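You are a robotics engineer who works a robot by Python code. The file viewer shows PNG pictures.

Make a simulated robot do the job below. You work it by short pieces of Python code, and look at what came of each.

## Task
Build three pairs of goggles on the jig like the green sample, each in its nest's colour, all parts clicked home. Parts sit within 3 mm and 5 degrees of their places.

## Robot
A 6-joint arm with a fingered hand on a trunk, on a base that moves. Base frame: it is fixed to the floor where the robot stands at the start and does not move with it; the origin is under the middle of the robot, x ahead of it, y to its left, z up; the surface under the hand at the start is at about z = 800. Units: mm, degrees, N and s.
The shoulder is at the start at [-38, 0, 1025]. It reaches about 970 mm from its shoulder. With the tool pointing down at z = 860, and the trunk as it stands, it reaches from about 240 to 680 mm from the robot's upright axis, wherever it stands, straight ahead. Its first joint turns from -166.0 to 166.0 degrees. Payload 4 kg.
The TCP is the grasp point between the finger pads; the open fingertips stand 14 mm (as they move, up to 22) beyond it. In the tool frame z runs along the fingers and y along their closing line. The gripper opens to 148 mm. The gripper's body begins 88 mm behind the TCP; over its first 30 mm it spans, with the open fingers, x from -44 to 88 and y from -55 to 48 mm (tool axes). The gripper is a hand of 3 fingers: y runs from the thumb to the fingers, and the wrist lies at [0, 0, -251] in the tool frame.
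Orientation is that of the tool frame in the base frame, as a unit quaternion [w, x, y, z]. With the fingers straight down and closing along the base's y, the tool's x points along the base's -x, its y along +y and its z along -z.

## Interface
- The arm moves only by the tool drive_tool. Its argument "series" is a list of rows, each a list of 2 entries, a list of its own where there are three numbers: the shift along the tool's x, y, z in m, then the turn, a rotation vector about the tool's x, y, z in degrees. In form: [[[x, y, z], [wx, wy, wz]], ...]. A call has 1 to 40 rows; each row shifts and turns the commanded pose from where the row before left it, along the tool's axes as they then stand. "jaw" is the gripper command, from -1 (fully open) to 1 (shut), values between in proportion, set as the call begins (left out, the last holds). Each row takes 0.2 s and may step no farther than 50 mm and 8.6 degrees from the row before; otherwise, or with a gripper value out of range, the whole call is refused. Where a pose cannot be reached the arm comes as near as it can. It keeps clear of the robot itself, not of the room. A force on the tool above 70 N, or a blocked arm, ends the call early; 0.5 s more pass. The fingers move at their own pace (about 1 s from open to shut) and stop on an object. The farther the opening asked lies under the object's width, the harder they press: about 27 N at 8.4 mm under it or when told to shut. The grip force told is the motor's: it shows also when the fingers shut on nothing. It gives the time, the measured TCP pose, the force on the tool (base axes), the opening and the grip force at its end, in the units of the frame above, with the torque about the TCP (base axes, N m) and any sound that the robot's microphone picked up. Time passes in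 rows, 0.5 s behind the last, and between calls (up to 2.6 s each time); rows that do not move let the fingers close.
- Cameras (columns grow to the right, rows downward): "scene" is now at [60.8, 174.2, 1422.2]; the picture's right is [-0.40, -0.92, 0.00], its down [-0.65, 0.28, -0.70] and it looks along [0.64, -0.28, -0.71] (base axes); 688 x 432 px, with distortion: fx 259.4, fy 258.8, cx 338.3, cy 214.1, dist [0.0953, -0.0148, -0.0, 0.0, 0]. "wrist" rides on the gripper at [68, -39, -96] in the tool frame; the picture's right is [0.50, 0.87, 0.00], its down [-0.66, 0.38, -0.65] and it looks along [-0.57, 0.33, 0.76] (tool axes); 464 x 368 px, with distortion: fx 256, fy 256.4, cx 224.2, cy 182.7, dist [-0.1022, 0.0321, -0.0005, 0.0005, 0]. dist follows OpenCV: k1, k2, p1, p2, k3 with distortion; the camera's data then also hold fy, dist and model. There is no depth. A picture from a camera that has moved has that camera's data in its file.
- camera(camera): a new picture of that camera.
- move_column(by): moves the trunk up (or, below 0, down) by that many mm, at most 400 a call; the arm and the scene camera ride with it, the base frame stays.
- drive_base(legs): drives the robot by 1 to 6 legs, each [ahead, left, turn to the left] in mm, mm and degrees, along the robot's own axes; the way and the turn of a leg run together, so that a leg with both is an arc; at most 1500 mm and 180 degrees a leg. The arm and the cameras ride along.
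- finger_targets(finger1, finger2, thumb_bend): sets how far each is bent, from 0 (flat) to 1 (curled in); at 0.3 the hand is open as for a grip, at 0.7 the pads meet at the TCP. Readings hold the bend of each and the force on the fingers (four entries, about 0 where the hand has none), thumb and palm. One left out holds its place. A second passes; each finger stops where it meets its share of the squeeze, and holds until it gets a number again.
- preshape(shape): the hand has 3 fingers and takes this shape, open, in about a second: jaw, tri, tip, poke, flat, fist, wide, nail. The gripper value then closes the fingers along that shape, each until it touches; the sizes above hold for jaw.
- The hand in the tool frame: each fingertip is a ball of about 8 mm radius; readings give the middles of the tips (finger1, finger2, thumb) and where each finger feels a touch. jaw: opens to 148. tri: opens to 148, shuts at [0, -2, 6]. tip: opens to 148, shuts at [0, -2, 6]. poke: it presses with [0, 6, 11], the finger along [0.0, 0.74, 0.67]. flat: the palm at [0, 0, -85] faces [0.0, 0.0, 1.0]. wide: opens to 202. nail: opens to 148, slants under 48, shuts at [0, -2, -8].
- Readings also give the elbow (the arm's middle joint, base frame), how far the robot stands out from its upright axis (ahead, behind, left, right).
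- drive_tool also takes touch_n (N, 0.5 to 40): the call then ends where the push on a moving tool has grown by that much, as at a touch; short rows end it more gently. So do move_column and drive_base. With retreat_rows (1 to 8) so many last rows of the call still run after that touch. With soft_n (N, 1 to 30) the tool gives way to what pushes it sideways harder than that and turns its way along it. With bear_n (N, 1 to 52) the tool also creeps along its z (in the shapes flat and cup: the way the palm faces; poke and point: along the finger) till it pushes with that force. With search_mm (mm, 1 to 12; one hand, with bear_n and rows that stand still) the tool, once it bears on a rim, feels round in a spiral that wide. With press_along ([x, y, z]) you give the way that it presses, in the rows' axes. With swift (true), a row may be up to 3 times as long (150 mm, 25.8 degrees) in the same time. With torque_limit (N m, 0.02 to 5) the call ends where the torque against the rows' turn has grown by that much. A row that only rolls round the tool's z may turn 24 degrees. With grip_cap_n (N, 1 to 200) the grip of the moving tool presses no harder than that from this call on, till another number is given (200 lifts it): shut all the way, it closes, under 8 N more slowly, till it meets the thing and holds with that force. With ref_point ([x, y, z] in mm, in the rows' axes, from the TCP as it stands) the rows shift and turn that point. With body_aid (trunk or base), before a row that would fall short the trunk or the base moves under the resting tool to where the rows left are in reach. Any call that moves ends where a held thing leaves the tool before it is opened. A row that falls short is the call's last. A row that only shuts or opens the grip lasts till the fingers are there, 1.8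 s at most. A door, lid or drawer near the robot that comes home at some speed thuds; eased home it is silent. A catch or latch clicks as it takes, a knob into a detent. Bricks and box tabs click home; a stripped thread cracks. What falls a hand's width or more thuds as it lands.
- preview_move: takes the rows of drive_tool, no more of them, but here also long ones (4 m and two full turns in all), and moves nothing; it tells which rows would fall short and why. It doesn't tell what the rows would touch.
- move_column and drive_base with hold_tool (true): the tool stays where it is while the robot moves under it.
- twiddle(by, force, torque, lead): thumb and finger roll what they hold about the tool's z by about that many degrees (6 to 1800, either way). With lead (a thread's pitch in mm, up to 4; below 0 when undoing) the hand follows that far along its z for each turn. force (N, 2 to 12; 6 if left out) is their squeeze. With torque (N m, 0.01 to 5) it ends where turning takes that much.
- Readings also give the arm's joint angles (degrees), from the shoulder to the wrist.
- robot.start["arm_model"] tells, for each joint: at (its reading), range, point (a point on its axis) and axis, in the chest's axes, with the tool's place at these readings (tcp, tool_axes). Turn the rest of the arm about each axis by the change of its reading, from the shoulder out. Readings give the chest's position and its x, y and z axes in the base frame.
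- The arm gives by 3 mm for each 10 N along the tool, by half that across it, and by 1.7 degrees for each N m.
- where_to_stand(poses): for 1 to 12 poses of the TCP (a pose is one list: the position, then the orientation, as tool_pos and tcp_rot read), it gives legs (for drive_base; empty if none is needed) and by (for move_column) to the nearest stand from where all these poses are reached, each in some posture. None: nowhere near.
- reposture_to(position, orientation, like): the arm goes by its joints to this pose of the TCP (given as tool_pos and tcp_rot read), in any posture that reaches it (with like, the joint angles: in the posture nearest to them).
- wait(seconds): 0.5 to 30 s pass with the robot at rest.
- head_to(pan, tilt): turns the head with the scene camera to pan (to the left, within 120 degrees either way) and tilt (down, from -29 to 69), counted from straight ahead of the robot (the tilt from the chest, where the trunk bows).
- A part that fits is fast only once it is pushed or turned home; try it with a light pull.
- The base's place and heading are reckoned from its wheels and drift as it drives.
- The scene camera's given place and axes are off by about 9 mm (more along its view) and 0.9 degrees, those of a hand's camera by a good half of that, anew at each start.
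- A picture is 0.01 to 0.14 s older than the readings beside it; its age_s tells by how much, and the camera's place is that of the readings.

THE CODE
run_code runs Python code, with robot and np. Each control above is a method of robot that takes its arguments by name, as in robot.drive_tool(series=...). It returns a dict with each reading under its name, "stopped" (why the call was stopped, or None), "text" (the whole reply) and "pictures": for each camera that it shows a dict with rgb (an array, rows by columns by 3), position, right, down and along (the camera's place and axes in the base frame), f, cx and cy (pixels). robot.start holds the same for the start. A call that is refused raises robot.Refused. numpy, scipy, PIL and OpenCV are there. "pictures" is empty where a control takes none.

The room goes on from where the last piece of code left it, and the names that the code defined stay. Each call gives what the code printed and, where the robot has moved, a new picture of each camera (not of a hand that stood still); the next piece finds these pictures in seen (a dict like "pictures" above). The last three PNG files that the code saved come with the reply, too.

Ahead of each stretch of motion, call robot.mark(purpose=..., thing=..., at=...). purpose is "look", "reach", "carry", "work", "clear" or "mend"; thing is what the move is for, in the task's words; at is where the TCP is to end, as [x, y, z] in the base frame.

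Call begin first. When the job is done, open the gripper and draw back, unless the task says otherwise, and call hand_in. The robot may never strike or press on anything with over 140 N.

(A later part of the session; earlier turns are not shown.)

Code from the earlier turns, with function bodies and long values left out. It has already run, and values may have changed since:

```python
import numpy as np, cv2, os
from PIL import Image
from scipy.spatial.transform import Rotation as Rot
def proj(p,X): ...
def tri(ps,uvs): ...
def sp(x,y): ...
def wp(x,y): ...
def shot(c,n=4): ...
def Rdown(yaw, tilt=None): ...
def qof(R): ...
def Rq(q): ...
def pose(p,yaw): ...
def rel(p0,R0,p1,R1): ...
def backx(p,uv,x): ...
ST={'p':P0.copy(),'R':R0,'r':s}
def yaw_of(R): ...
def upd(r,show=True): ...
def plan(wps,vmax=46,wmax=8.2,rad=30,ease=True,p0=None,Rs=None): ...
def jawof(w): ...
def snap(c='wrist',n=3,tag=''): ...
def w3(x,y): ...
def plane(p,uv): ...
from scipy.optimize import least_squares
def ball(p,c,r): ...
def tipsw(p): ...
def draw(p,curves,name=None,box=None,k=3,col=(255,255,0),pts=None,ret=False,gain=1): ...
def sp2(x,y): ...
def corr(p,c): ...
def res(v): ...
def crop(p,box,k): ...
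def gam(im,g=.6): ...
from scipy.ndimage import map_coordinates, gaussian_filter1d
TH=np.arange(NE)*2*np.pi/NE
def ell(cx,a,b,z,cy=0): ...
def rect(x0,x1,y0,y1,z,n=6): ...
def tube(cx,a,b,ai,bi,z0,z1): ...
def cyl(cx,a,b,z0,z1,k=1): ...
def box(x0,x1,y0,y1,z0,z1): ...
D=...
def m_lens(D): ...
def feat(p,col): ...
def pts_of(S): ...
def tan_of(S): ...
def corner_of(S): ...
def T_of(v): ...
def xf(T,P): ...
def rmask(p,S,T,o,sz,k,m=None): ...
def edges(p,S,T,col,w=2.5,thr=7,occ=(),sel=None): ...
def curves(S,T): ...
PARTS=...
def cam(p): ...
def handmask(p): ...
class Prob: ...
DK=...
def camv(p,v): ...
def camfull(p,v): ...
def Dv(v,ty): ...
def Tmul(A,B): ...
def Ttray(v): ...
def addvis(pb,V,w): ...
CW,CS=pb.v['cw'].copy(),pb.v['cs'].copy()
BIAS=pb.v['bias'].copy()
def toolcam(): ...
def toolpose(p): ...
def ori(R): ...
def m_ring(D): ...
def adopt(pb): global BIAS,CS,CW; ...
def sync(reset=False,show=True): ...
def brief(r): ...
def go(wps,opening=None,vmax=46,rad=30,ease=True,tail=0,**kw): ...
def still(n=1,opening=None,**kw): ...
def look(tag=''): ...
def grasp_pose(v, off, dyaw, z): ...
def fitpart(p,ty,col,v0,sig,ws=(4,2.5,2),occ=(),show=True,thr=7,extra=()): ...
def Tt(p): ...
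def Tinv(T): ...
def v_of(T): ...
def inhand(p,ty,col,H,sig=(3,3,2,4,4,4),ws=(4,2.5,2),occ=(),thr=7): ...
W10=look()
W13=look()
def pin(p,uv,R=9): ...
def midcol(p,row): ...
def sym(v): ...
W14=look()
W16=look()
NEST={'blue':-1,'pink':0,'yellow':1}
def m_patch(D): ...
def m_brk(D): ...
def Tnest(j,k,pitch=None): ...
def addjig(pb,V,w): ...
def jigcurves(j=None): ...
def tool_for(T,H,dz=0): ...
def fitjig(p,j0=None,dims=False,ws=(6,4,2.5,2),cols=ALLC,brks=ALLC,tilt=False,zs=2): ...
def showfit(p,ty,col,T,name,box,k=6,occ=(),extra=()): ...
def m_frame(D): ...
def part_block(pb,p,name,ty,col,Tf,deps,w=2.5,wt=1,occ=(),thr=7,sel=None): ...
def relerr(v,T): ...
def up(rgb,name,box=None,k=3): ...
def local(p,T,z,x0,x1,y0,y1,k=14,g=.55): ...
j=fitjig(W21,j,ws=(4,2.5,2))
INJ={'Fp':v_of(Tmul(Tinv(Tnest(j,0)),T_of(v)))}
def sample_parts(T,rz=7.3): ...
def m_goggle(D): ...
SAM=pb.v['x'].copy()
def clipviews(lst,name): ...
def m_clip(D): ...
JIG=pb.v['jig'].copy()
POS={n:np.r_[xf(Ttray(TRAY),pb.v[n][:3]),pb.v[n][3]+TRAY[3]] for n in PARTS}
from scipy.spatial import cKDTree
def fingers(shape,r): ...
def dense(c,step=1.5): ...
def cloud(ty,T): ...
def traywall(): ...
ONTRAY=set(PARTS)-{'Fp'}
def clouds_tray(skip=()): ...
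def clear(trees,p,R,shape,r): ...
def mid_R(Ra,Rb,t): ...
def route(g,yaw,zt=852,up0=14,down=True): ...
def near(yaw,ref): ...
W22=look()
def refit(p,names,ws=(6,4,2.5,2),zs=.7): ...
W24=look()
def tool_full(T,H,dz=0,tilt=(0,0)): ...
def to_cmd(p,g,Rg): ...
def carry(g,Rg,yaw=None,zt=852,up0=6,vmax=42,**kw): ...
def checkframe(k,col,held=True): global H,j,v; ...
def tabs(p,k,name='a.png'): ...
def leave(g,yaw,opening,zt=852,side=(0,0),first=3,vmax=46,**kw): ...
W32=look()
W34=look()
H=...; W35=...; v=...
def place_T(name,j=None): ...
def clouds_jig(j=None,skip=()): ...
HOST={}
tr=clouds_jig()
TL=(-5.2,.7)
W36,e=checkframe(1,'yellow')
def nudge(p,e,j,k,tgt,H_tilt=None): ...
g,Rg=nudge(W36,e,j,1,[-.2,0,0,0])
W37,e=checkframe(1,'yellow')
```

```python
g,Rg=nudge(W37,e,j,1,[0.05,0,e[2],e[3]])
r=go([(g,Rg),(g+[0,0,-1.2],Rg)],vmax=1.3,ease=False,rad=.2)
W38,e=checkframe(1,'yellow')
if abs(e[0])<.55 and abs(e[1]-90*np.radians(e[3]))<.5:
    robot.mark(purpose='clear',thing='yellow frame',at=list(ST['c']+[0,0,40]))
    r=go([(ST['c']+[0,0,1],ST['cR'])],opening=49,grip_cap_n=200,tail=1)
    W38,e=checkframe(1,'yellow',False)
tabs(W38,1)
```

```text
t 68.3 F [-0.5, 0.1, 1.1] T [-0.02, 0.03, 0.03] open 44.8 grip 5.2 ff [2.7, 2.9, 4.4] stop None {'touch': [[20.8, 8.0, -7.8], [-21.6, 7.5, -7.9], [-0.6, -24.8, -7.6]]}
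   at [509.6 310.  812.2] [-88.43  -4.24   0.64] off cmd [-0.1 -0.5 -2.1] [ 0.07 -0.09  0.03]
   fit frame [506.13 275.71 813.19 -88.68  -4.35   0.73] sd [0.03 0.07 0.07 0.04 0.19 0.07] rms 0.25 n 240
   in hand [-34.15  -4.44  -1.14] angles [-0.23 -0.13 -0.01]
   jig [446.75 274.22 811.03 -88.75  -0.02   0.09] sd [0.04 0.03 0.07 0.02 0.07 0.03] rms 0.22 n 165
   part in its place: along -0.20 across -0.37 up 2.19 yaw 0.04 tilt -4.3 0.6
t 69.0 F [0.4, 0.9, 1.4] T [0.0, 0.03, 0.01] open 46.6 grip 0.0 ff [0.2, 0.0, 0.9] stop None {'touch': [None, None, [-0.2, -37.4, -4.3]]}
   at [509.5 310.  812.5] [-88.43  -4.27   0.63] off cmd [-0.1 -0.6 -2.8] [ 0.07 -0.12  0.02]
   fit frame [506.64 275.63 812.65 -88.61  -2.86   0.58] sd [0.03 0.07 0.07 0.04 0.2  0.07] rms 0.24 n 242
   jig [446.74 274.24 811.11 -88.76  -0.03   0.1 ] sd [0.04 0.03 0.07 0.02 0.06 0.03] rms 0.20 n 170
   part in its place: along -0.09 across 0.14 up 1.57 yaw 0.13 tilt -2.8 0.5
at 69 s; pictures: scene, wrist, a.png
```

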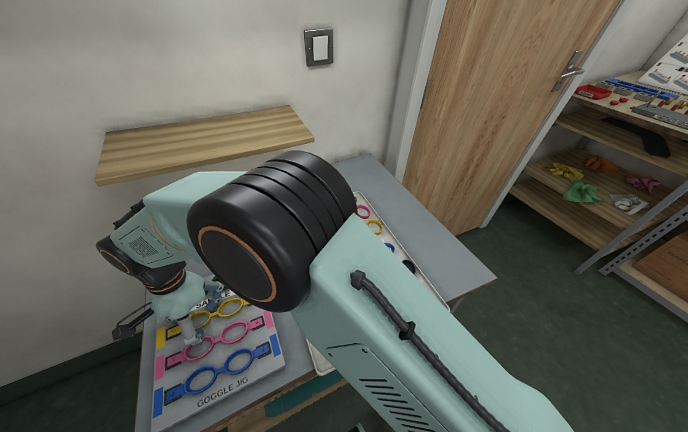

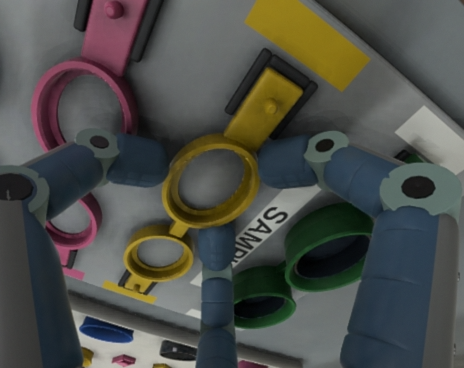

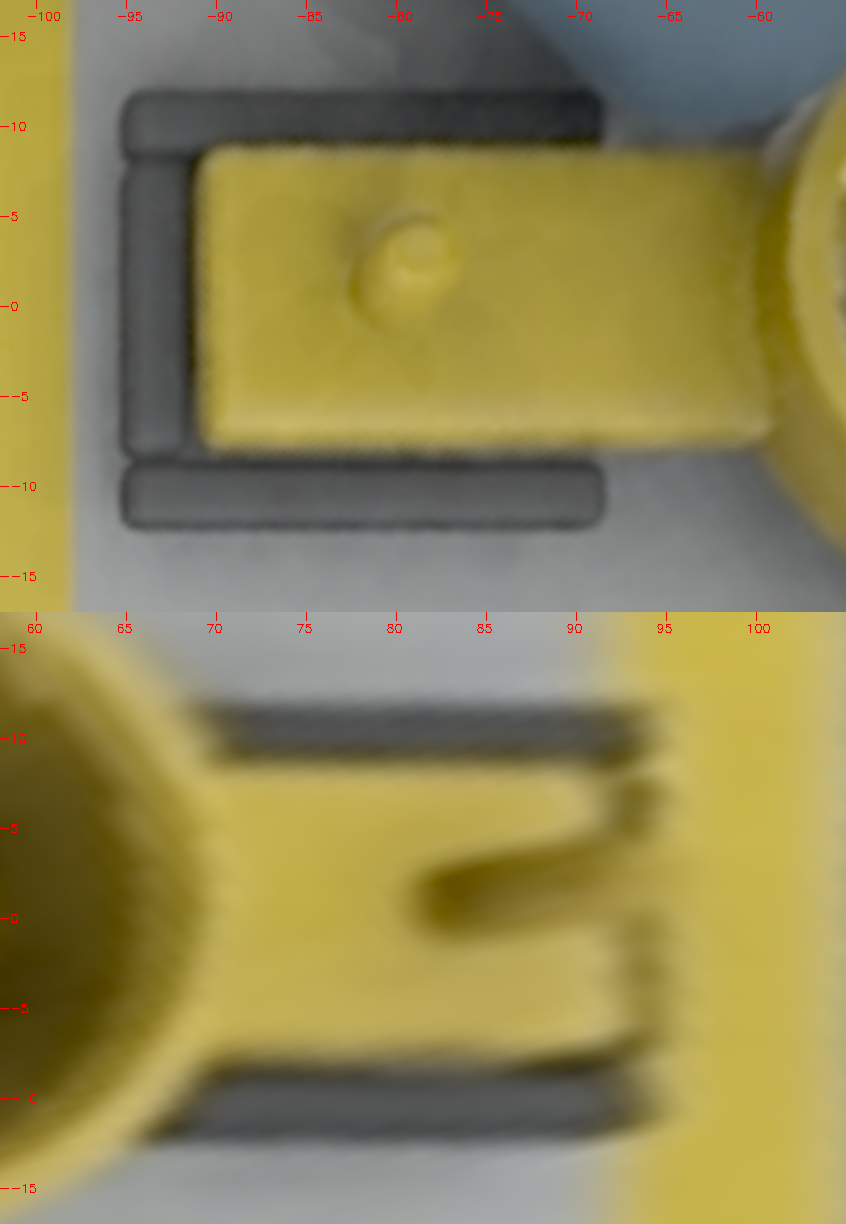

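```python
r=go([(ST['c']+[0,0,3],ST['cR'])],opening=53,vmax=1.5,ease=False)
W39,e=checkframe(1,'yellow',False);tabs(W39,1)
```

```text
t 69.9 F [0.3, 0.0, -0.1] T [0.0, 0.01, 0.0] open 51.3 grip 0.0 ff [0.0, 0.1, 0.0] stop None 
   at [509.4 309.4 817.4] [-88.51  -4.17   0.59] off cmd [-0.3 -1.1 -0.9] [-0.01 -0.02 -0.02]
   fit frame [506.45 275.11 812.99 -88.88   0.04  -0.03] sd [0.03 0.07 0.08 0.04 0.22 0.08] rms 0.28 n 261
   jig [446.41 273.92 812.74 -88.84   0.01   0.04] sd [0.04 0.03 0.07 0.02 0.07 0.03] rms 0.21 n 175
   part in its place: along 0.03 across 0.27 up 0.23 yaw -0.04 tilt 0.0 -0.1
at 70 s; pictures: scene, wrist, a.png
```

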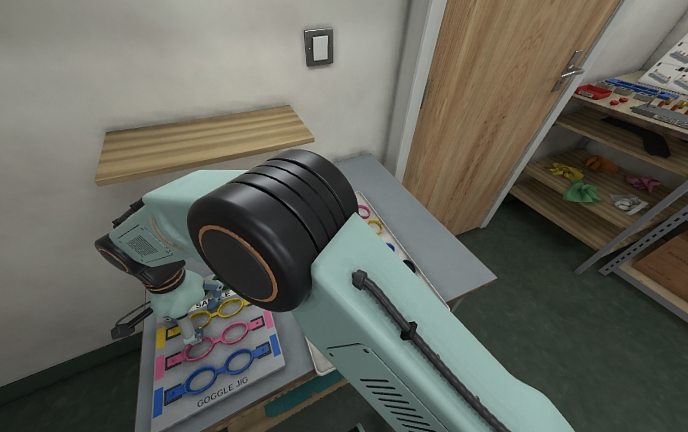

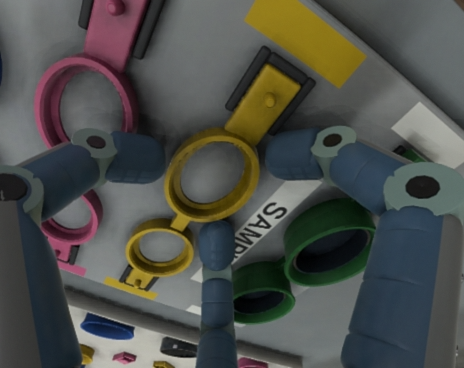

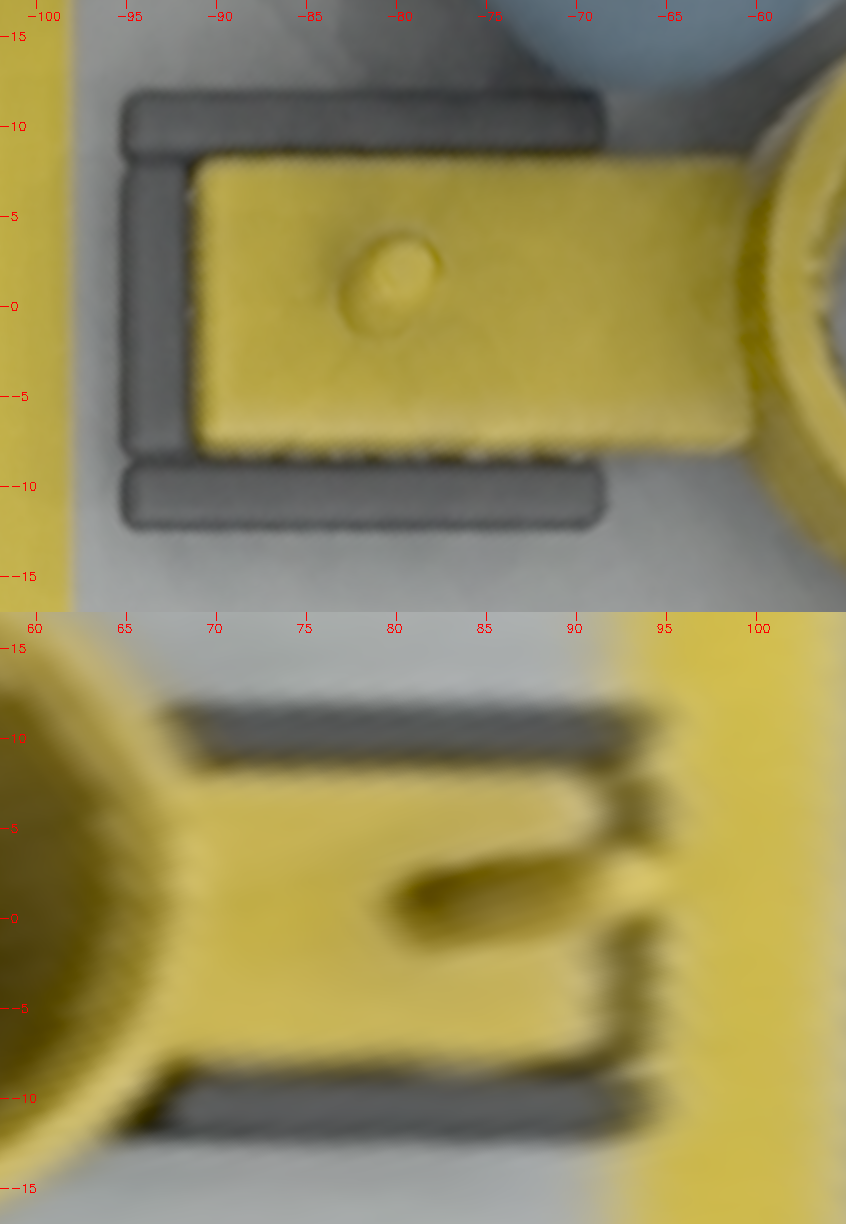

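```python
INJ['Fy']=e.copy();ONTRAY.discard('Fy');D['sx']=80.5
for n in('Cp1','Cp2','Cy1','Cy2','Cb1','Cb2'):
    tr=clouds_tray([n])
    for dy in(0,180):
        g_,R_=grasp_pose(POS[n],(0,-5.3),dy,804.5);print(n,'yaw %.0f'%yaw_of(R_),clear(tr,g_,R_,'nail',26.5))
tr=clouds_jig()
for f in('Fb','Fp','Fy'):
    for sg in(-1,1):
        for dy in(0,180):
            Tc=Tmul(place_T(f),T_of([sg*80.5,0,3.2,0]));g_,R_=grasp_pose(v_of(Tc),(0,-5.3),dy,Tc[0][2]-.5);print(f,sg,'yaw %.0f'%yaw_of(R_),clear(tr,g_,R_,'nail',22.2),clear(tr,g_,R_,'nail',25)[:1])
for n in [n for n in PARTS if n[0] in 'LBYP']:
    tr=clouds_tray([n]+[c for c in PARTS if c[0]=='C']);o=[]
    for dy in(0,180,90,270):
        a,b=(D['la'],D['lb']) if n[0]=='L' else (28.2,21.3)
        if dy%180: a,b=b,a
        a+=8.3;b+=8.3
        ds=np.arange(-8,8,.1);rr=b+ds;d=ds[np.argmin(abs((.866*rr/a)**2+((.5*rr+ds)/b)**2-1))]
        g_,R_=grasp_pose(POS[n],(0,-d),dy,821.5);c=clear(tr,g_,R_,'jaw',b+d+3.5)[0];o.append((round(yaw_of(R_)),round(d,1),round(b+d,1),c))
    print(n,o)
```

```text
Cp1 yaw -83 [(-8.2, 'Y1', 1), (29.6, 'B1', 0), (38.0, 'L2', 0)]
Cp1 yaw 97 [(10.6, 'Y1', 2), (27.6, 'L2', 1), (49.1, 'Cp2', 2)]
Cp2 yaw -104 [(5.1, 'Y1', 2), (10.3, 'Cy1', 0), (46.3, 'Cp1', 2)]
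Cp2 yaw 76 [(-6.6, 'Y1', 0), (6.6, 'Cy1', 2), (41.2, 'B1', 1)]
Cy1 yaw -40 [(-5.6, 'Cy2', 1), (18.9, 'Cp2', 2), (30.7, 'L3', 0)]
Cy1 yaw 140 [(-2.9, 'Cp2', 1), (17.6, 'Cy2', 2), (42.7, 'Y1', 1)]
Cy2 yaw -29 [(-7.1, 'L4', 1), (21.5, 'wall', 1), (23.3, 'Cy1', 2)]
Cy2 yaw 151 [(-4.1, 'Cy1', 1), (5.8, 'L4', 2), (28.1, 'P1', 2)]
Cb1 yaw -86 [(-8.9, 'wall', 1), (-7.7, 'Cb2', 2), (22.0, 'L6', 1)]
Cb1 yaw 94 [(-9.1, 'wall', 0), (-1.5, 'L6', 2), (-0.3, 'Cb2', 0)]
Cb2 yaw -71 [(-8.4, 'wall', 2), (-3.1, 'Cb1', 1), (42.3, 'L6', 1)]
Cb2 yaw 109 [(-8.2, 'wall', 1), (-7.1, 'Cb1', 2), (34.3, 'L6', 2)]
Fb -1 yaw -89 [(-2.0, 'Fb', 1), (-0.3, 'rails', 2), (6.7, 'Fp', 1)] [(-2.4, 'Fb', 1)]
Fb -1 yaw 91 [(-2.1, 'Fb', 0), (0.4, 'rails', 2), (10.5, 'Fp', 2)] [(-2.5, 'Fb', 0)]
Fb 1 yaw -89 [(-2.1, 'Fb', 0), (-0.1, 'rails', 2), (6.9, 'Fp', 0)] [(-2.5, 'Fb', 0)]
Fb 1 yaw 91 [(-2.1, 'Fb', 1), (0.2, 'rails', 2), (10.8, 'Fp', 2)] [(-2.5, 'Fb', 1)]
Fp -1 yaw -89 [(-2.0, 'Fp', 1), (-0.1, 'rails', 2), (7.0, 'Fy', 1)] [(-2.4, 'Fp', 1)]
Fp -1 yaw 91 [(-2.1, 'Fp', 0), (0.2, 'rails', 2), (6.8, 'Fb', 0)] [(-2.5, 'Fp', 0)]
Fp 1 yaw -89 [(-2.1, 'Fp', 0), (-0.1, 'rails', 2), (6.8, 'Fy', 0)] [(-2.5, 'Fp', 0)]
Fp 1 yaw 91 [(-2.1, 'Fp', 1), (0.2, 'rails', 2), (6.8, 'Fb', 1)] [(-2.5, 'Fp', 1)]
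Fy -1 yaw -89 [(-2.0, 'Fy', 1), (-0.1, 'rails', 2), (10.8, 'Fp', 2)] [(-2.4, 'Fy', 1)]
Fy -1 yaw 91 [(-2.1, 'Fy', 0), (0.2, 'rails', 2), (6.9, 'Fp', 0)] [(-2.5, 'Fy', 0)]
Fy 1 yaw -89 [(-2.1, 'Fy', 0), (-0.0, 'rails', 2), (10.7, 'Fp', 2)] [(-2.5, 'Fy', 0)]
Fy 1 yaw 91 [(-2.1, 'Fy', 1), (0.2, 'rails', 2), (7.0, 'Fp', 1)] [(-2.5, 'Fy', 1)]
L1 [(-46, np.float64(2.7), np.float64(27.8), (-0.8, 'wall', 0)), (134, np.float64(2.7), np.float64(27.8), (-3.2, 'wall', 1)), (44, np.float64(-4.3), np.float64(27.7), (0.2, 'wall', 0)), (-136, np.float64(-4.3), np.float64(27.7), (4.3, 'wall', 2))]
L2 [(-16, np.float64(2.7), np.float64(27.8), (8.1, 'wall', 0)), (164, np.float64(2.7), np.float64(27.8), (7.6, 'wall', 2)), (74, np.float64(-4.3), np.float64(27.7), (3.8, 'wall', 1)), (-106, np.float64(-4.3), np.float64(27.7), (10.2, 'wall', 0))]
L3 [(25, np.float64(2.7), np.float64(27.8), (-0.6, 'wall', 1)), (-155, np.float64(2.7), np.float64(27.8), (2.0, 'wall', 2)), (115, np.float64(-4.3), np.float64(27.7), (6.8, 'wall', 1)), (-65, np.float64(-4.3), np.float64(27.7), (-1.9, 'wall', 0))]
L4 [(-70, np.float64(2.7), np.float64(27.8), (-6.0, 'wall', 1)), (110, np.float64(2.7), np.float64(27.8), (-6.5, 'wall', 2)), (20, np.float64(-4.3), np.float64(27.7), (-2.2, 'wall', 1)), (-160, np.float64(-4.3), np.float64(27.7), (-7.6, 'wall', 0))]
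L5 [(-96, np.float64(2.7), np.float64(27.8), (-3.3, 'wall', 0)), (84, np.float64(2.7), np.float64(27.8), (-8.3, 'wall', 2)), (-6, np.float64(-4.3), np.float64(27.7), (-8.5, 'wall', 1)), (174, np.float64(-4.3), np.float64(27.7), (-7.1, 'wall', 0))]
L6 [(-13, np.float64(2.7), np.float64(27.8), (-4.7, 'wall', 2)), (167, np.float64(2.7), np.float64(27.8), (-7.0, 'wall', 0)), (77, np.float64(-4.3), np.float64(27.7), (-7.3, 'wall', 0)), (-103, np.float64(-4.3), np.float64(27.7), (-3.7, 'wall', 1))]
B1 [(21, np.float64(2.8), np.float64(32.4), (-3.7, 'wall', 1)), (-159, np.float64(2.8), np.float64(32.4), (-4.1, 'wall', 2)), (111, np.float64(-4.2), np.float64(32.3), (1.7, 'wall', 1)), (-69, np.float64(-4.2), np.float64(32.3), (-6.5, 'wall', 0))]
B2 [(-95, np.float64(2.8), np.float64(32.4), (3.0, 'wall', 1)), (85, np.float64(2.8), np.float64(32.4), (6.6, 'wall', 0)), (-5, np.float64(-4.2), np.float64(32.3), (-1.6, 'wall', 2)), (175, np.float64(-4.2), np.float64(32.3), (8.2, 'L6', 1))]
Y1 [(-90, np.float64(2.8), np.float64(32.4), (20.8, 'B2', 1)), (90, np.float64(2.8), np.float64(32.4), (26.9, 'B2', 0)), (0, np.float64(-4.2), np.float64(32.3), (13.2, 'B2', 2)), (180, np.float64(-4.2), np.float64(32.3), (45.1, 'B2', 0))]
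Y2 [(-2, np.float64(2.8), np.float64(32.4), (-7.2, 'wall', 2)), (178, np.float64(2.8), np.float64(32.4), (-2.1, 'wall', 0)), (88, np.float64(-4.2), np.float64(32.3), (-8.4, 'wall', 0)), (-92, np.float64(-4.2), np.float64(32.3), (-8.3, 'wall', 1))]
P1 [(-63, np.float64(2.8), np.float64(32.4), (-1.5, 'wall', 0)), (117, np.float64(2.8), np.float64(32.4), (9.4, 'L4', 0)), (27, np.float64(-4.2), np.float64(32.3), (6.6, 'L4', 2)), (-153, np.float64(-4.2), np.float64(32.3), (0.7, 'wall', 2))]
P2 [(6, np.float64(2.8), np.float64(32.4), (-8.3, 'wall', 2)), (-174, np.float64(2.8), np.float64(32.4), (-1.5, 'wall', 1)), (96, np.float64(-4.2), np.float64(32.3), (-7.9, 'wall', 0)), (-84, np.float64(-4.2), np.float64(32.3), (-6.4, 'wall', 1))]
at 70 s; pictures: none, as the robot has not moved
```

```python
from scipy.optimize import fsolve, linprog
U3=np.array([[-.866,.5],[.866,.5],[0,-1.]])   # finger directions seen from above in a hand frame with yaw 0 (finger1, finger2, thumb)
def outline(ty):
    if ty=='clip': return dense(rect(-15.4,15.4,-10.3,10.3,0),.4)[:,:2],6.6
    a,b=(D['la'],D['lb']) if ty=='lens' else (28.6,21.7)
    t=np.linspace(0,2*np.pi,360,endpoint=False);return np.c_[a*np.cos(t),b*np.sin(t)],8.0
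OUT={ty:(cKDTree(outline(ty)[0]),)+outline(ty) for ty in('clip','lens','ring')}
def R2(a): a=np.radians(a);return np.array([[np.cos(a),-np.sin(a)],[np.sin(a),np.cos(a)]])
RS=np.arange(60,4,-.25)
def contacts(ty,dyaw,c):
    "hand centre c and yaw dyaw in the part's frame: radius at which each finger touches, contact points and normals"
    tree,P,rho=OUT[ty];rs=[];ns=[];ps=[]
    for u in U3@R2(dyaw).T:
        d,i=tree.query(c+RS[:,None]*u);k=np.argmax(d<rho)
        if k==0: return None
        r=RS[k]+.25*(rho-d[k])/(d[k-1]-d[k]);rs.append(r);ps.append(P[i[k]]);n=P[i[k]]-(c+r*u);ns.append(n/np.linalg.norm(n))
    return np.array(rs),np.array(ps),np.array(ns)
def mu_needed(ps,ns):
    # least friction with which the three contacts balance, each with a fair share
    t=ns[:,::-1]*[-1,1];cr=lambda p,f:p[:,0]*f[:,1]-p[:,1]*f[:,0]
    A=np.vstack([np.c_[ns.T,t.T],np.r_[cr(ps,ns),cr(ps,t)][None]/20])
    for mu in np.arange(0,1,.05):
        G=np.vstack([np.c_[-mu*np.eye(3),np.eye(3)],np.c_[-mu*np.eye(3),-np.eye(3)]])
        if linprog(np.zeros(6),G,np.zeros(6),A,np.zeros(3),[(1,2.5)]*3+[(None,None)]*3).status==0: return round(float(mu),2)
    return 1.
def symgrasp(ty,dyaw):
    def f(c):
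        k=contacts(ty,dyaw,c);return [9,9] if k is None else [k[0][0]-k[0][2],k[0][1]-k[0][2]]
    c=least_squares(f,[0,0],diff_step=None,x_scale=1,jac='3-point').x;k=contacts(ty,dyaw,c);return c,k
def world(T,c,dyaw,z):
    v=v_of(T);p=xf(T,np.r_[c,0]);p[2]=z;return p,Rdown(v[3]+dyaw)
def scene_trees(items):
    c={}
    for n,(ty,T) in items.items(): c[n]=cloud(ty,T)
    Ts=Tmul(T_of(JIG),T_of(SAM));c['sample']=np.vstack([cloud('goggle',Ts)]+[cloud('clip',Tmul(Ts,T_of([x,0,3,0]))) for x in(-80,80)])
    return {k:cKDTree(v) for k,v in c.items()}
SEAT={'lens':(34,1.8),'ring':(34,7.8),'clip':(80.5,3.2)}
def seatT(ty,col,sg,j=None): return Tmul(place_T('F'+col[0],j),T_of([sg*SEAT[ty][0],0,SEAT[ty][1],0]))
def items(lens=True,rings=(),clips=()):
    it={'F'+c[0]:('frame',place_T('F'+c[0])) for c in NEST}
    for c in NEST:
        for sg in(-1,1):
            if lens: it['l%s%d'%(c[0],sg)]=('lens',seatT('lens',c,sg))
            if (c,sg) in rings: it['r%s%d'%(c[0],sg)]=('ring',seatT('ring',c,sg))
            if (c,sg) in clips: it['c%s%d'%(c[0],sg)]=('clip',seatT('clip',c,sg))
    return it
def lift_needed(tr,p,R,shape,r):
    for h in np.arange(0,14,.5):
        c=clear(tr,p+[0,0,h],R,shape,r)[0]
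        if c[0]>=0: return float(h)
    return 99
ALL6=[(c,sg) for c in NEST for sg in(-1,1)]
trA=scene_trees(items(False));trB=scene_trees(items(True,ALL6,[x for x in ALL6 if x!=('pink',1)]))
T=seatT('clip','pink',1)
for dy in range(0,181,10):
    c,k=symgrasp('clip',dy);p,R=world(T,c,dy,T[0][2]-.3)
    print('clip',dy,c.round(1),'r',k[0].round(1),'mu',mu_needed(k[1],k[2]),'lift: bare',lift_needed(trA,p,R,'nail',k[0].mean()+2),'with rings',lift_needed(trB,p,R,'nail',k[0].mean()+2),clear(trB,p,R,'nail',k[0].mean()+2)[0])
```

```text
clip 0 [0.  4.9] r [21.8 21.8 21.8] mu 0.05 lift: bare 4.0 with rings 99 (-4.7, 'rp1', 0)
clip 10 [-2.5  3.6] r [20.8 20.8 20.8] mu 0.8 lift: bare 6.0 with rings 99 (-9.1, 'lp1', 0)
clip 20 [-2.5  1.7] r [19.8 19.8 19.8] mu 0.5 lift: bare 6.0 with rings 99 (-5.8, 'lp1', 0)
clip 30 [-2.5  0. ] r [19.5 19.5 19.5] mu 0.25 lift: bare 5.5 with rings 99 (-5.0, 'Fp', 0)
clip 40 [-2.5 -1.7] r [19.8 19.8 19.8] mu 0.45 lift: bare 6.0 with rings 99 (-5.7, 'Fp', 0)
clip 50 [-2.5 -3.6] r [20.8 20.8 20.8] mu 0.8 lift: bare 6.0 with rings 99 (-8.9, 'lp1', 0)
clip 60 [-0. -5.] r [21.9 21.9 21.9] mu 0.05 lift: bare 4.0 with rings 99 (-4.6, 'rp1', 0)
clip 70 [ 2.5 -3.6] r [20.8 20.8 20.8] mu 0.8 lift: bare 0.0 with rings 10.5 (-3.5, 'rb1', 0)
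clip 80 [ 2.5 -1.7] r [19.8 19.8 19.8] mu 0.45 lift: bare 0.0 with rings 8.0 (-3.9, 'rb1', 0)
clip 90 [2.5 0. ] r [19.5 19.5 19.5] mu 0.25 lift: bare 0.0 with rings 5.0 (-2.4, 'rb1', 0)
clip 100 [2.5 1.7] r [19.8 19.8 19.8] mu 0.5 lift: bare 0.0 with rings 8.0 (-3.9, 'ry1', 1)
clip 110 [2.5 3.6] r [20.8 20.8 20.8] mu 0.8 lift: bare 0.0 with rings 11.0 (-3.5, 'ry1', 1)
clip 120 [-0.   4.9] r [21.8 21.8 21.8] mu 0.05 lift: bare 4.0 with rings 99 (-4.7, 'rp1', 1)
clip 130 [-2.5  3.6] r [20.8 20.8 20.8] mu 0.8 lift: bare 6.0 with rings 99 (-9.1, 'lp1', 1)
clip 140 [-2.5  1.7] r [19.8 19.8 19.8] mu 0.5 lift: bare 6.0 with rings 99 (-5.8, 'lp1', 1)
clip 150 [-2.5  0. ] r [19.5 19.5 19.5] mu 0.25 lift: bare 5.5 with rings 99 (-5.0, 'Fp', 1)
clip 160 [-2.5 -1.7] r [19.8 19.8 19.8] mu 0.45 lift: bare 6.0 with rings 99 (-5.7, 'Fp', 1)
clip 170 [-2.5 -3.6] r [20.8 20.8 20.8] mu 0.8 lift: bare 6.0 with rings 99 (-8.9, 'lp1', 1)
clip 180 [ 0. -5.] r [21.9 21.9 21.9] mu 0.0 lift: bare 4.0 with rings 99 (-4.6, 'rp1', 1)
at 70 s; pictures: none, as the robot has not moved
```

```python
def lowest(col,sg,rings,clips):
    it=items(True,rings,clips);it.pop('l%s%d'%(col[0],sg));tr=scene_trees(it);T=seatT('ring',col,sg);o=[]
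    for dy in range(-180,180,15):
        c,k=SG[dy%180];c=c if dy>=0 else -c
        p,R=world(T,c,dy,T[0][2]+2.5+14.5);o.append(lift_needed(tr,p,R,'jaw',k[0].mean()+2))
    return o
SG={dy:symgrasp('ring',dy) for dy in range(0,180,15)}
print([(dy,SG[dy][0].round(1).tolist(),round(SG[dy][1][0].mean(),1),mu_needed(*SG[dy][1][1:])) for dy in SG])
print('dyaw   ',list(range(-180,180,15)))
P2r=[('pink',-1),('pink',1)]
for cl in((),ALL6):
    print('clips on' if cl else 'no clips')
    print('pink 1st',lowest('pink',1,[],cl));print('pink 2nd',lowest('pink',1,[('pink',-1)],cl))
    print('blue 1st',lowest('blue',1,P2r,cl));print('blue 2nd',lowest('blue',1,P2r+[('blue',-1)],cl))
    print('yell 2nd',lowest('yellow',1,P2r+[('yellow',-1)],cl))
```

```text
[(0, [-0.0, 2.8], np.float64(32.5), 0.0), (15, [-3.0, 2.0], np.float64(32.5), 0.05), (30, [-4.2, 0.0], np.float64(32.4), 0.05), (45, [-3.0, -2.0], np.float64(32.5), 0.05), (60, [-0.0, -2.8], np.float64(32.5), 0.05), (75, [3.0, -2.0], np.float64(32.5), 0.05), (90, [4.2, 0.0], np.float64(32.4), 0.0), (105, [3.0, 2.0], np.float64(32.5), 0.05), (120, [-0.0, 2.8], np.float64(32.5), 0.05), (135, [-3.0, 2.0], np.float64(32.5), 0.05), (150, [-4.2, -0.0], np.float64(32.4), 0.05), (165, [-3.0, -2.0], np.float64(32.5), 0.05)]
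dyaw    [-180, -165, -150, -135, -120, -105, -90, -75, -60, -45, -30, -15, 0, 15, 30, 45, 60, 75, 90, 105, 120, 135, 150, 165]
no clips
pink 1st [0.0, 0.0, 0.0, 0.0, 0.0, 0.0, 3.5, 0.0, 0.0, 0.0, 0.0, 0.0, 0.0, 0.0, 3.5, 0.0, 0.0, 0.0, 0.0, 0.0, 0.0, 0.0, 3.5, 0.0]
pink 2nd [0.0, 0.0, 0.0, 0.0, 0.0, 9.5, 11.0, 9.5, 0.0, 0.0, 0.0, 0.0, 0.0, 9.5, 11.0, 9.5, 0.0, 0.0, 0.0, 0.0, 0.0, 9.5, 11.0, 9.5]
blue 1st [9.0, 8.5, 2.5, 0.0, 0.0, 0.0, 3.5, 8.0, 9.0, 8.5, 4.5, 0.0, 0.0, 0.0, 3.5, 8.0, 9.0, 8.5, 4.5, 0.0, 0.0, 0.0, 3.5, 8.0]
blue 2nd [9.0, 8.5, 2.5, 0.0, 0.0, 9.5, 11.0, 9.5, 9.0, 8.5, 4.5, 0.0, 0.0, 9.5, 11.0, 9.5, 9.0, 8.5, 4.5, 0.0, 0.0, 9.5, 11.0, 9.5]
yell 2nd [0.0, 0.0, 4.0, 8.5, 9.0, 9.5, 11.0, 9.5, 0.0, 0.0, 2.5, 8.5, 9.0, 9.5, 11.0, 9.5, 0.0, 0.0, 4.0, 8.5, 9.0, 9.5, 11.0, 9.5]
clips on
pink 1st [0.0, 1.5, 4.0, 1.5, 0.0, 0.0, 3.5, 0.0, 0.0, 1.5, 4.0, 1.5, 0.0, 0.0, 3.5, 0.0, 0.0, 1.5, 4.0, 1.5, 0.0, 0.0, 3.5, 0.0]
pink 2nd [0.0, 1.5, 4.0, 1.5, 0.0, 9.5, 11.0, 9.5, 0.0, 1.5, 4.0, 1.5, 0.0, 9.5, 11.0, 9.5, 0.0, 1.5, 4.0, 1.5, 0.0, 9.5, 11.0, 9.5]
blue 1st [9.0, 8.5, 4.0, 1.5, 0.0, 0.0, 3.5, 8.0, 9.0, 8.5, 4.5, 1.5, 0.0, 0.0, 3.5, 8.0, 9.0, 8.5, 4.5, 1.5, 0.0, 0.0, 3.5, 8.0]
blue 2nd [9.0, 8.5, 4.0, 1.5, 0.0, 9.5, 11.0, 9.5, 9.0, 8.5, 4.5, 1.5, 0.0, 9.5, 11.0, 9.5, 9.0, 8.5, 4.5, 1.5, 0.0, 9.5, 11.0, 9.5]
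yell 2nd [0.0, 1.5, 4.0, 8.5, 9.0, 9.5, 11.0, 9.5, 0.0, 1.5, 4.0, 8.5, 9.0, 9.5, 11.0, 9.5, 0.0, 1.5, 4.0, 8.5, 9.0, 9.5, 11.0, 9.5]
at 70 s; pictures: none, as the robot has not moved
```

```python
def line_block(pb,p,Pf,Nf,Tf,deps,col='white',w=2,thr=4,wt=1,occ=(),sign=1):
    """edges inside a part: Pf(v) points, Nf outward directions (part frame); the feature falls outward"""
    F=feat(p,col);c=camfull(p,pb.v);T=Tf(pb.v);P=Pf(pb.v);N=Nf;Tg=np.cross([0,0,1],N)
    uv=proj(c,xf(T,P));t=proj(c,xf(T,P+.05*Tg))-uv;t/=np.linalg.norm(t,axis=1)[:,None]+1e-9;n=np.c_[t[:,1],-t[:,0]]
    n[((proj(c,xf(T,P+.05*N))-uv)*n).sum(1)<0]*=-1
    Hh,W=p['rgb'].shape[:2];ok=(uv[:,0]>5)&(uv[:,0]<W-6)&(uv[:,1]>5)&(uv[:,1]<Hh-6)
    if 'hand' in p:
        for dd in(-1.5,0,2):
            q=np.round(uv+dd*n).astype(int); ok&=~p['hand'][np.clip(q[:,1],0,Hh-1),np.clip(q[:,0],0,W-1)]
    if len(occ) and ok.any():
        mo=None
        for So,To in occ: mo=rmask(c,So,To,np.zeros(2),(W*2,Hh*2),2,mo)
        for dd in(-1.5,0,2):
            q=np.round((uv+dd*n+.5)*2-.5).astype(int);ok&=mo[np.clip(q[:,1],0,Hh*2-1),np.clip(q[:,0],0,W*2-1)]==0
    idx=np.where(ok)[0]
    if len(idx)<3: return 0
    ss=np.arange(-w-1.5,w+1.51,.25);Q=uv[idx,None]+ss[None,:,None]*n[idx,None]
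    f=sum(map_coordinates(F,[Q[...,1]+a*t[idx,None,1],Q[...,0]+a*t[idx,None,0]],order=1,mode='nearest') for a in(-.6,0,.6))/3
    g=-sign*gaussian_filter1d(f,2.2,axis=1,order=1,mode='nearest')*4;gi=g*np.exp(-.5*(ss/(1.5*w))**2);jj=6+np.argmax(gi[:,6:-6],1);ar=np.arange(len(idx))
    for _ in range(3): jj=np.clip(jj+np.where(g[ar,jj+1]>g[ar,jj],1,np.where(g[ar,jj-1]>g[ar,jj],-1,0)),2,len(ss)-3)
    a,b,c_=g[ar,jj-1],g[ar,jj],g[ar,jj+1];good=(b>thr)&(b>=a)&(b>=c_)&(jj>4)&(jj<len(ss)-5)
    if good.sum()<3: return 0
    d=ss[jj]+.125*(a-c_)/np.minimum(a-2*b+c_,-1e-9);m=(uv[idx]+d[:,None]*n[idx])[good];n=n[idx][good];idx=idx[good]
    pb.bl.append((lambda v:((proj(camv(p,v),xf(Tf(v),Pf(v)[idx]))-m)*n).sum(1),[k for k in list(deps)+['cw','p%d'%p['id']] if k in pb.v],wt));return len(idx)
NB=np.c_[np.cos(TH),np.sin(TH),0*TH]
def clip_blocks(pb,p,col,Tf,deps,w,sil=True,occ=()):
    if sil: part_block(pb,p,'x','clip',col,Tf,deps,w=w,occ=occ)
    line_block(pb,p,lambda v:ell(0,*([Dv(v,'clip')['cbr']]*2),Dv(v,'clip')['cbh']),NB,Tf,deps+['dclip'],w=w,thr=5,wt=.7)
DK['clip']=['cl','cw','ch','ceh','cbr','cbh'];D.update(cbh=8.5,cbr=7.7)
pb=Prob();pb.add('cw',CW,1e-6);pb.add('bias',BIAS,1e-6);pb.add('dclip',[D[k] for k in DK['clip']],1.5)
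CV=[(W14,'Cp1'),(W10,'Cp1'),(W13,'Cp1'),(W16,'Cp1'),(W22,'Cy1'),(W24,'Cy1'),(W32,'Cy1'),(W34,'Cy1'),(W35,'Cy1')]
# the floor's height in each picture comes from the frame that lay on it
ZF={W14['id']:804.2,W10['id']:804.1,W13['id']:804.6,W16['id']:804.3,W22['id']:803.8,W24['id']:804.3,W32['id']:803.9,W34['id']:804.2,W35['id']:804.}
for i,(p,n) in enumerate(CV): pb.add('x%d'%i,np.r_[POS[n][:2],ZF[p['id']],POS[n][3]],[3,3,.5,4])
for w in(5,3,2,2):
    pb.bl=[]
    for i,(p,n) in enumerate(CV): clip_blocks(pb,p,PARTS[n][1],lambda v,i=i:T_of(v['x%d'%i]),['x%d'%i],w)
    pb.solve(2,c=max(.5,w/3.5))
print(pb.rms,pb.v['dclip'].round(2),pb.sd['dclip'].round(2),[pb.v['x%d'%i].round(1).tolist() for i in range(len(CV))])
D.update(zip(DK['clip'],pb.v['dclip']))
def boxat(p,X,h=30):
    u=proj(cam(p),np.array(X[:3],float));return (int(u[0])-h,int(u[1])-h,int(u[0])+h,int(u[1])+h)
Image.fromarray(np.vstack([np.hstack([draw(cam(CV[i][0]),[xf(T_of(pb.v['x%d'%i]),np.vstack([c,c[:1]])) for so in m_clip(D) for c in so[1:]] if o else [],None,boxat(CV[i][0],pb.v['x%d'%i]+[0,0,4,0],36),7,(0,255,0),ret=True,gain=1.3) for i in(0,5,7)]) for o in(0,1)])).save('a.png')
```

```text
0.23218432523782181 [15.82 10.61  6.89  5.22  7.7   7.36] [0.08 0.12 0.18 0.17 0.03 0.1 ] [[453.6, -37.0, 804.8, -82.8], [451.7, -37.1, 804.2, -82.4], [453.3, -37.0, 804.6, -82.5], [453.7, -35.1, 804.4, -82.3], [625.5, -44.6, 803.8, -39.8], [625.1, -44.8, 804.4, -39.7], [625.6, -45.2, 803.7, -39.8], [627.0, -44.1, 804.0, -40.1], [624.5, -45.6, 803.7, -39.7]]
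at 70 s; pictures: a.png
```

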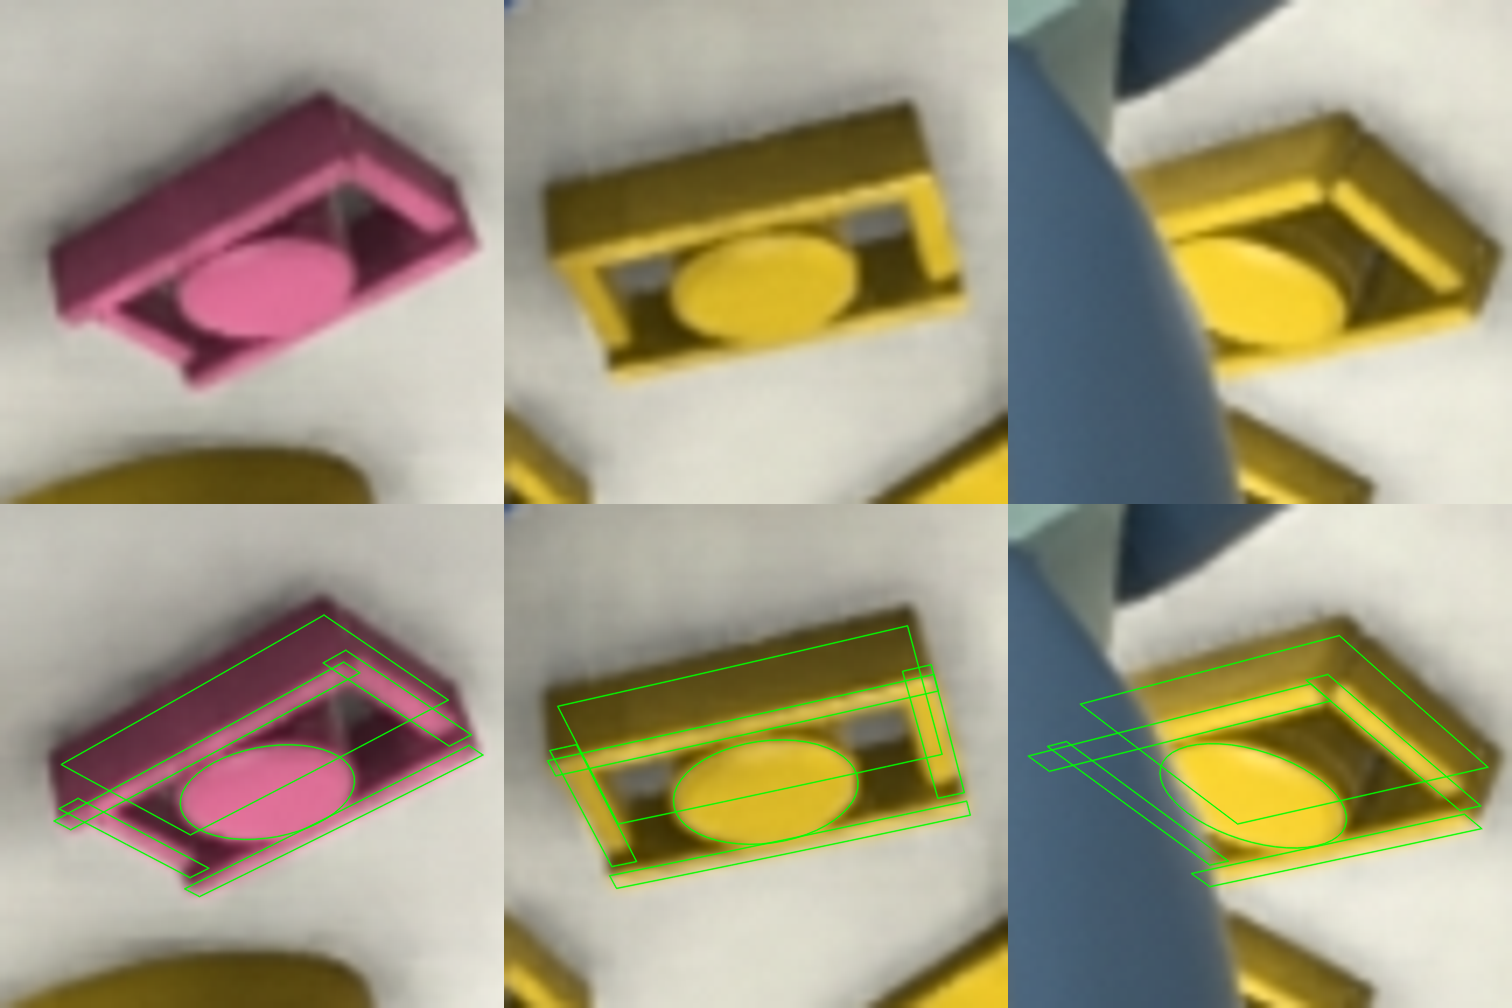

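```python
def fitclip(p,col,v0,sig,ws=(6,4,2.5,2),occ=(),show=True):
    pb=Prob();pb.add('cw',CW,1e-6);pb.add('bias',BIAS,1e-6);pb.add('x',v0,sig)
    for w in ws:
        pb.bl=[];clip_blocks(pb,p,col,lambda v:T_of(v['x']),['x'],w,occ=occ);pb.solve(2,c=max(.5,w/3.5))
    if show: print('   clip',pb.v['x'].round(2),'sd',pb.sd['x'].round(2),'rms %.2f n %d'%(pb.rms,pb.n))
    return pb.v['x'].copy()
def clipcurves(v): return [xf(T_of(v),np.vstack([c,c[:1]])) for i,so in enumerate(m_clip(D)) for c in (so if i<2 else so[1:]) if i!=4]
POS['Cp1']=np.array([453.2,-36.8,804.3,-82.5]);POS['Cy1']=np.array([625.5,-44.8,804.1,-39.8]);POS['Cp2']=np.array([565.3,-51.,804.2,-103.4])
CG={0:np.array([0,5.]),60:np.array([0,-5.]),120:np.array([0,5.]),180:np.array([0,-5.]),-60:np.array([0,-5.]),-120:np.array([0,5.])}
n,dy='Cp1',60
g,Rg=world(T_of(POS[n]),CG[dy],dy,826);print(clear(clouds_tray([n]),g-[0,0,22],Rg,'nail',26.5))
robot.mark(purpose='reach',thing='pink clip',at=[g[0],g[1],804])
r=go(route(g,yaw_of(Rg),850,14),opening=37,rad=25,tail=1)
W40=look();v=fitclip(W40,'pink',POS[n],[4,4,.7,4])
draw(cam(W40),clipcurves(v),'a.png',box=(120,70,320,270),k=6,col=(0,255,0),gain=1.3);print(r['fingertips'])
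```

```text
[(10.3, 'Y1', 1), (27.7, 'L2', 0), (49.1, 'Cp2', 1)]
t 72.5 F [-0.2, 0.8, 0.3] T [-0.03, 0.01, -0.03] open 35.9 grip 0.1 ff [0.0, 0.0, 0.1] stop None 
   at [450.5 -37.  825.3] [-22.33  -0.36   0.09] off cmd [ 2.3  0.5 -0.7] [ 0.17 -0.36  0.09]
   clip [453.28 -35.   803.98 -82.46] sd [0.26 0.06 0.33 0.43] rms 0.20 n 84
[[23.3, 12.7, -7.5], [-23.3, 12.5, -8.8], [0.5, -27.0, -7.7]]
at 73 s; pictures: scene, wrist, a.png
```

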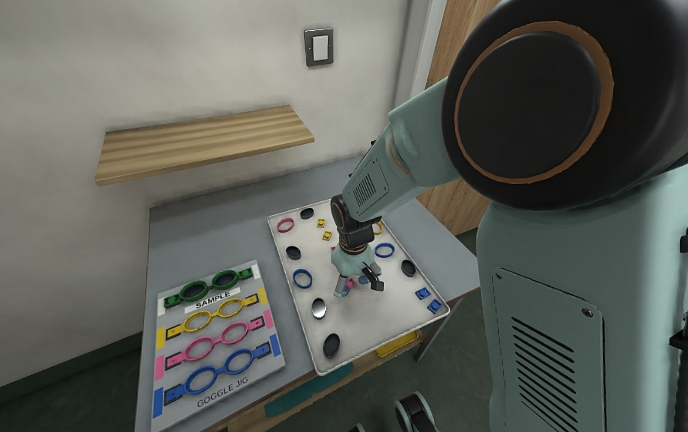

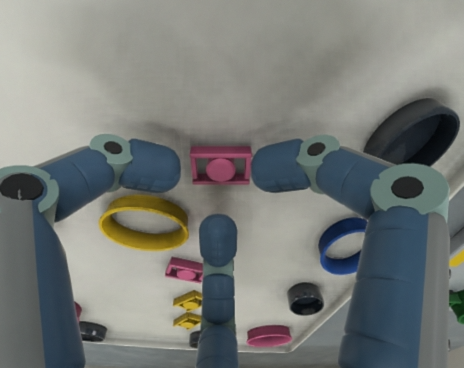

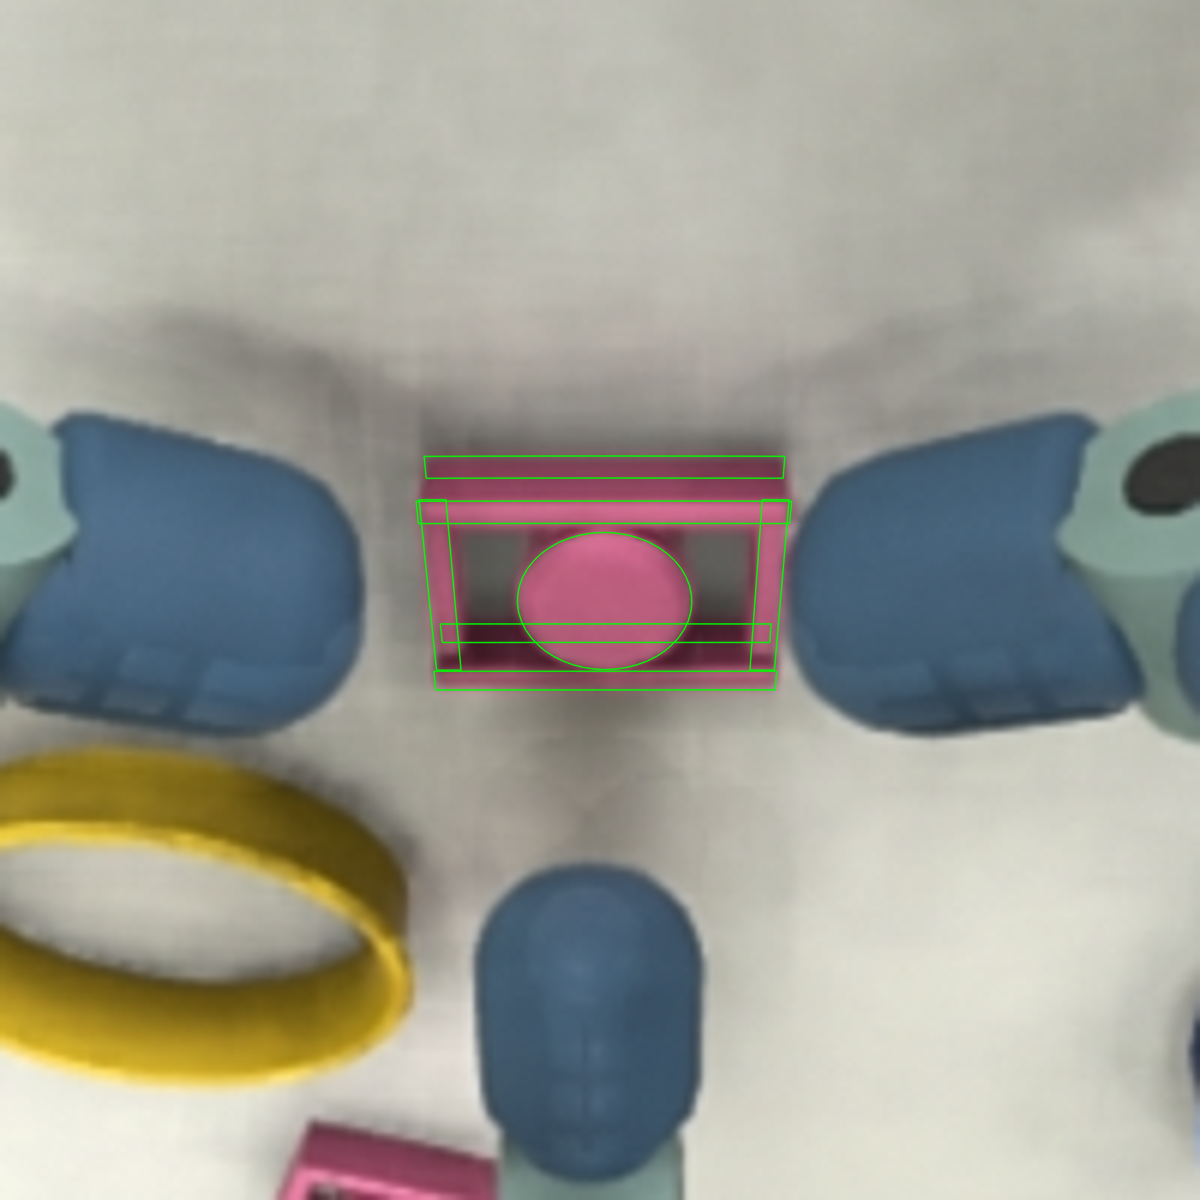

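```python
def holdclip(p,col,H,sig=(2,2,1,4,4,4),ws=(5,3.5,2.5,2),occ=()):
    v=fitclip(p,col,v_of(Tmul(Tt(p),H)),sig,ws=ws,occ=occ);Hn=Tmul(Tinv(Tt(p)),T_of(v));print('   in hand',Hn[0].round(2),'angles',v_of((Hn[0],Rdown(0).as_matrix()@Hn[1]))[3:].round(2));return Hn,v
g,Rg=to_cmd(W40,*world(T_of(v),CG[dy],dy,v[2]-.6))
r=go([(g+[0,0,9],Rg),(g,Rg)],vmax=9,rad=4)
W41=look();v=fitclip(W41,'pink',v,[3,3,.7,3]);H=Tmul(Tinv(Tt(W41)),T_of(v));print(H[0])
r=still(1,opening=0,grip_cap_n=5,bear_n=4);print(r['fingertips'])
W42=look();H,v=holdclip(W42,'pink',Tmul(Tinv(Tt(W42)),T_of(v)),(3,3,.7,5,.5,.5),ws=(8,5,3,2))
robot.mark(purpose='carry',thing='pink clip',at=[443,194,817])
r=go([(ST['c']+[0,0,18],ST['cR'])],vmax=8)
W43=look();H,v2=holdclip(W43,'pink',H)
Image.fromarray(np.hstack([draw(cam(p),clipcurves(x),None,(150,130,290,250),6,(0,255,0),ret=True,gain=1.3) for p,x in((W42,v),(W43,v2))])).save('a.png')
```

```text
t 73.6 F [-0.7, -0.4, 0.7] T [-0.02, 0.0, 0.02] open 35.9 grip 0.0 ff [0.4, 0.1, 0.1] stop None {'touch': [[16.1, 14.9, 0.1], None, None]}
   at [448.6 -36.6 803.4] [-22.44  -0.36  -0.04] off cmd [ 2.6 -0.4 -0.6] [ 0.19 -0.36 -0.04]
   clip [453.49 -35.81 804.65 -82.42] sd [0.23 0.05 0.24 0.4 ] rms 0.19 n 78
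[-4.20168335  2.54559791 -1.26745943]
t 74.8 F [-0.2, -0.3, 3.9] T [0.0, -0.07, -0.01] open 28.3 grip 4.8 ff [2.0, 7.3, 4.3] stop None {'touch': [[11.3, 12.2, -6.8], [-14.8, 8.7, -5.8], [-2.6, -18.0, -5.8]]}
   at [448.6 -37.6 801.8] [-22.48  -0.33  -0.12] off cmd [0. 0. 0.] [0. 0. 0.]
[[17.8, 8.9, -9.4], [-19.8, 11.2, -9.5], [-0.8, -20.8, -8.5]]
   clip [453.81 -35.54 804.19 -84.29  -0.25   0.04] sd [0.29 0.07 0.27 0.57 0.39 0.39] rms 0.15 n 64
   in hand [-4.07  3.85 -2.4 ] angles [-61.81   0.1    0.13]
t 75.9 F [0.2, 0.5, -0.9] T [0.0, 0.0, -0.02] open 28.2 grip 3.3 ff [1.0, 3.1, 2.4] stop None {'touch': [[12.5, 13.6, -8.7], [-14.1, 7.8, -9.1], [-1.9, -14.3, -9.1]]}
   at [448.6 -35.8 820. ] [-22.38  -0.3   -0.21] off cmd [0.  1.8 0.1] [ 0.1   0.03 -0.09]
   clip [453.75 -33.74 821.96 -85.33  -1.7   -0.77] sd [0.36 0.08 0.32 0.67 0.61 0.66] rms 0.17 n 60
   in hand [-3.98  3.82 -2.04] angles [-62.94  -1.38  -0.59]
at 76 s; pictures: scene, wrist, a.png
```

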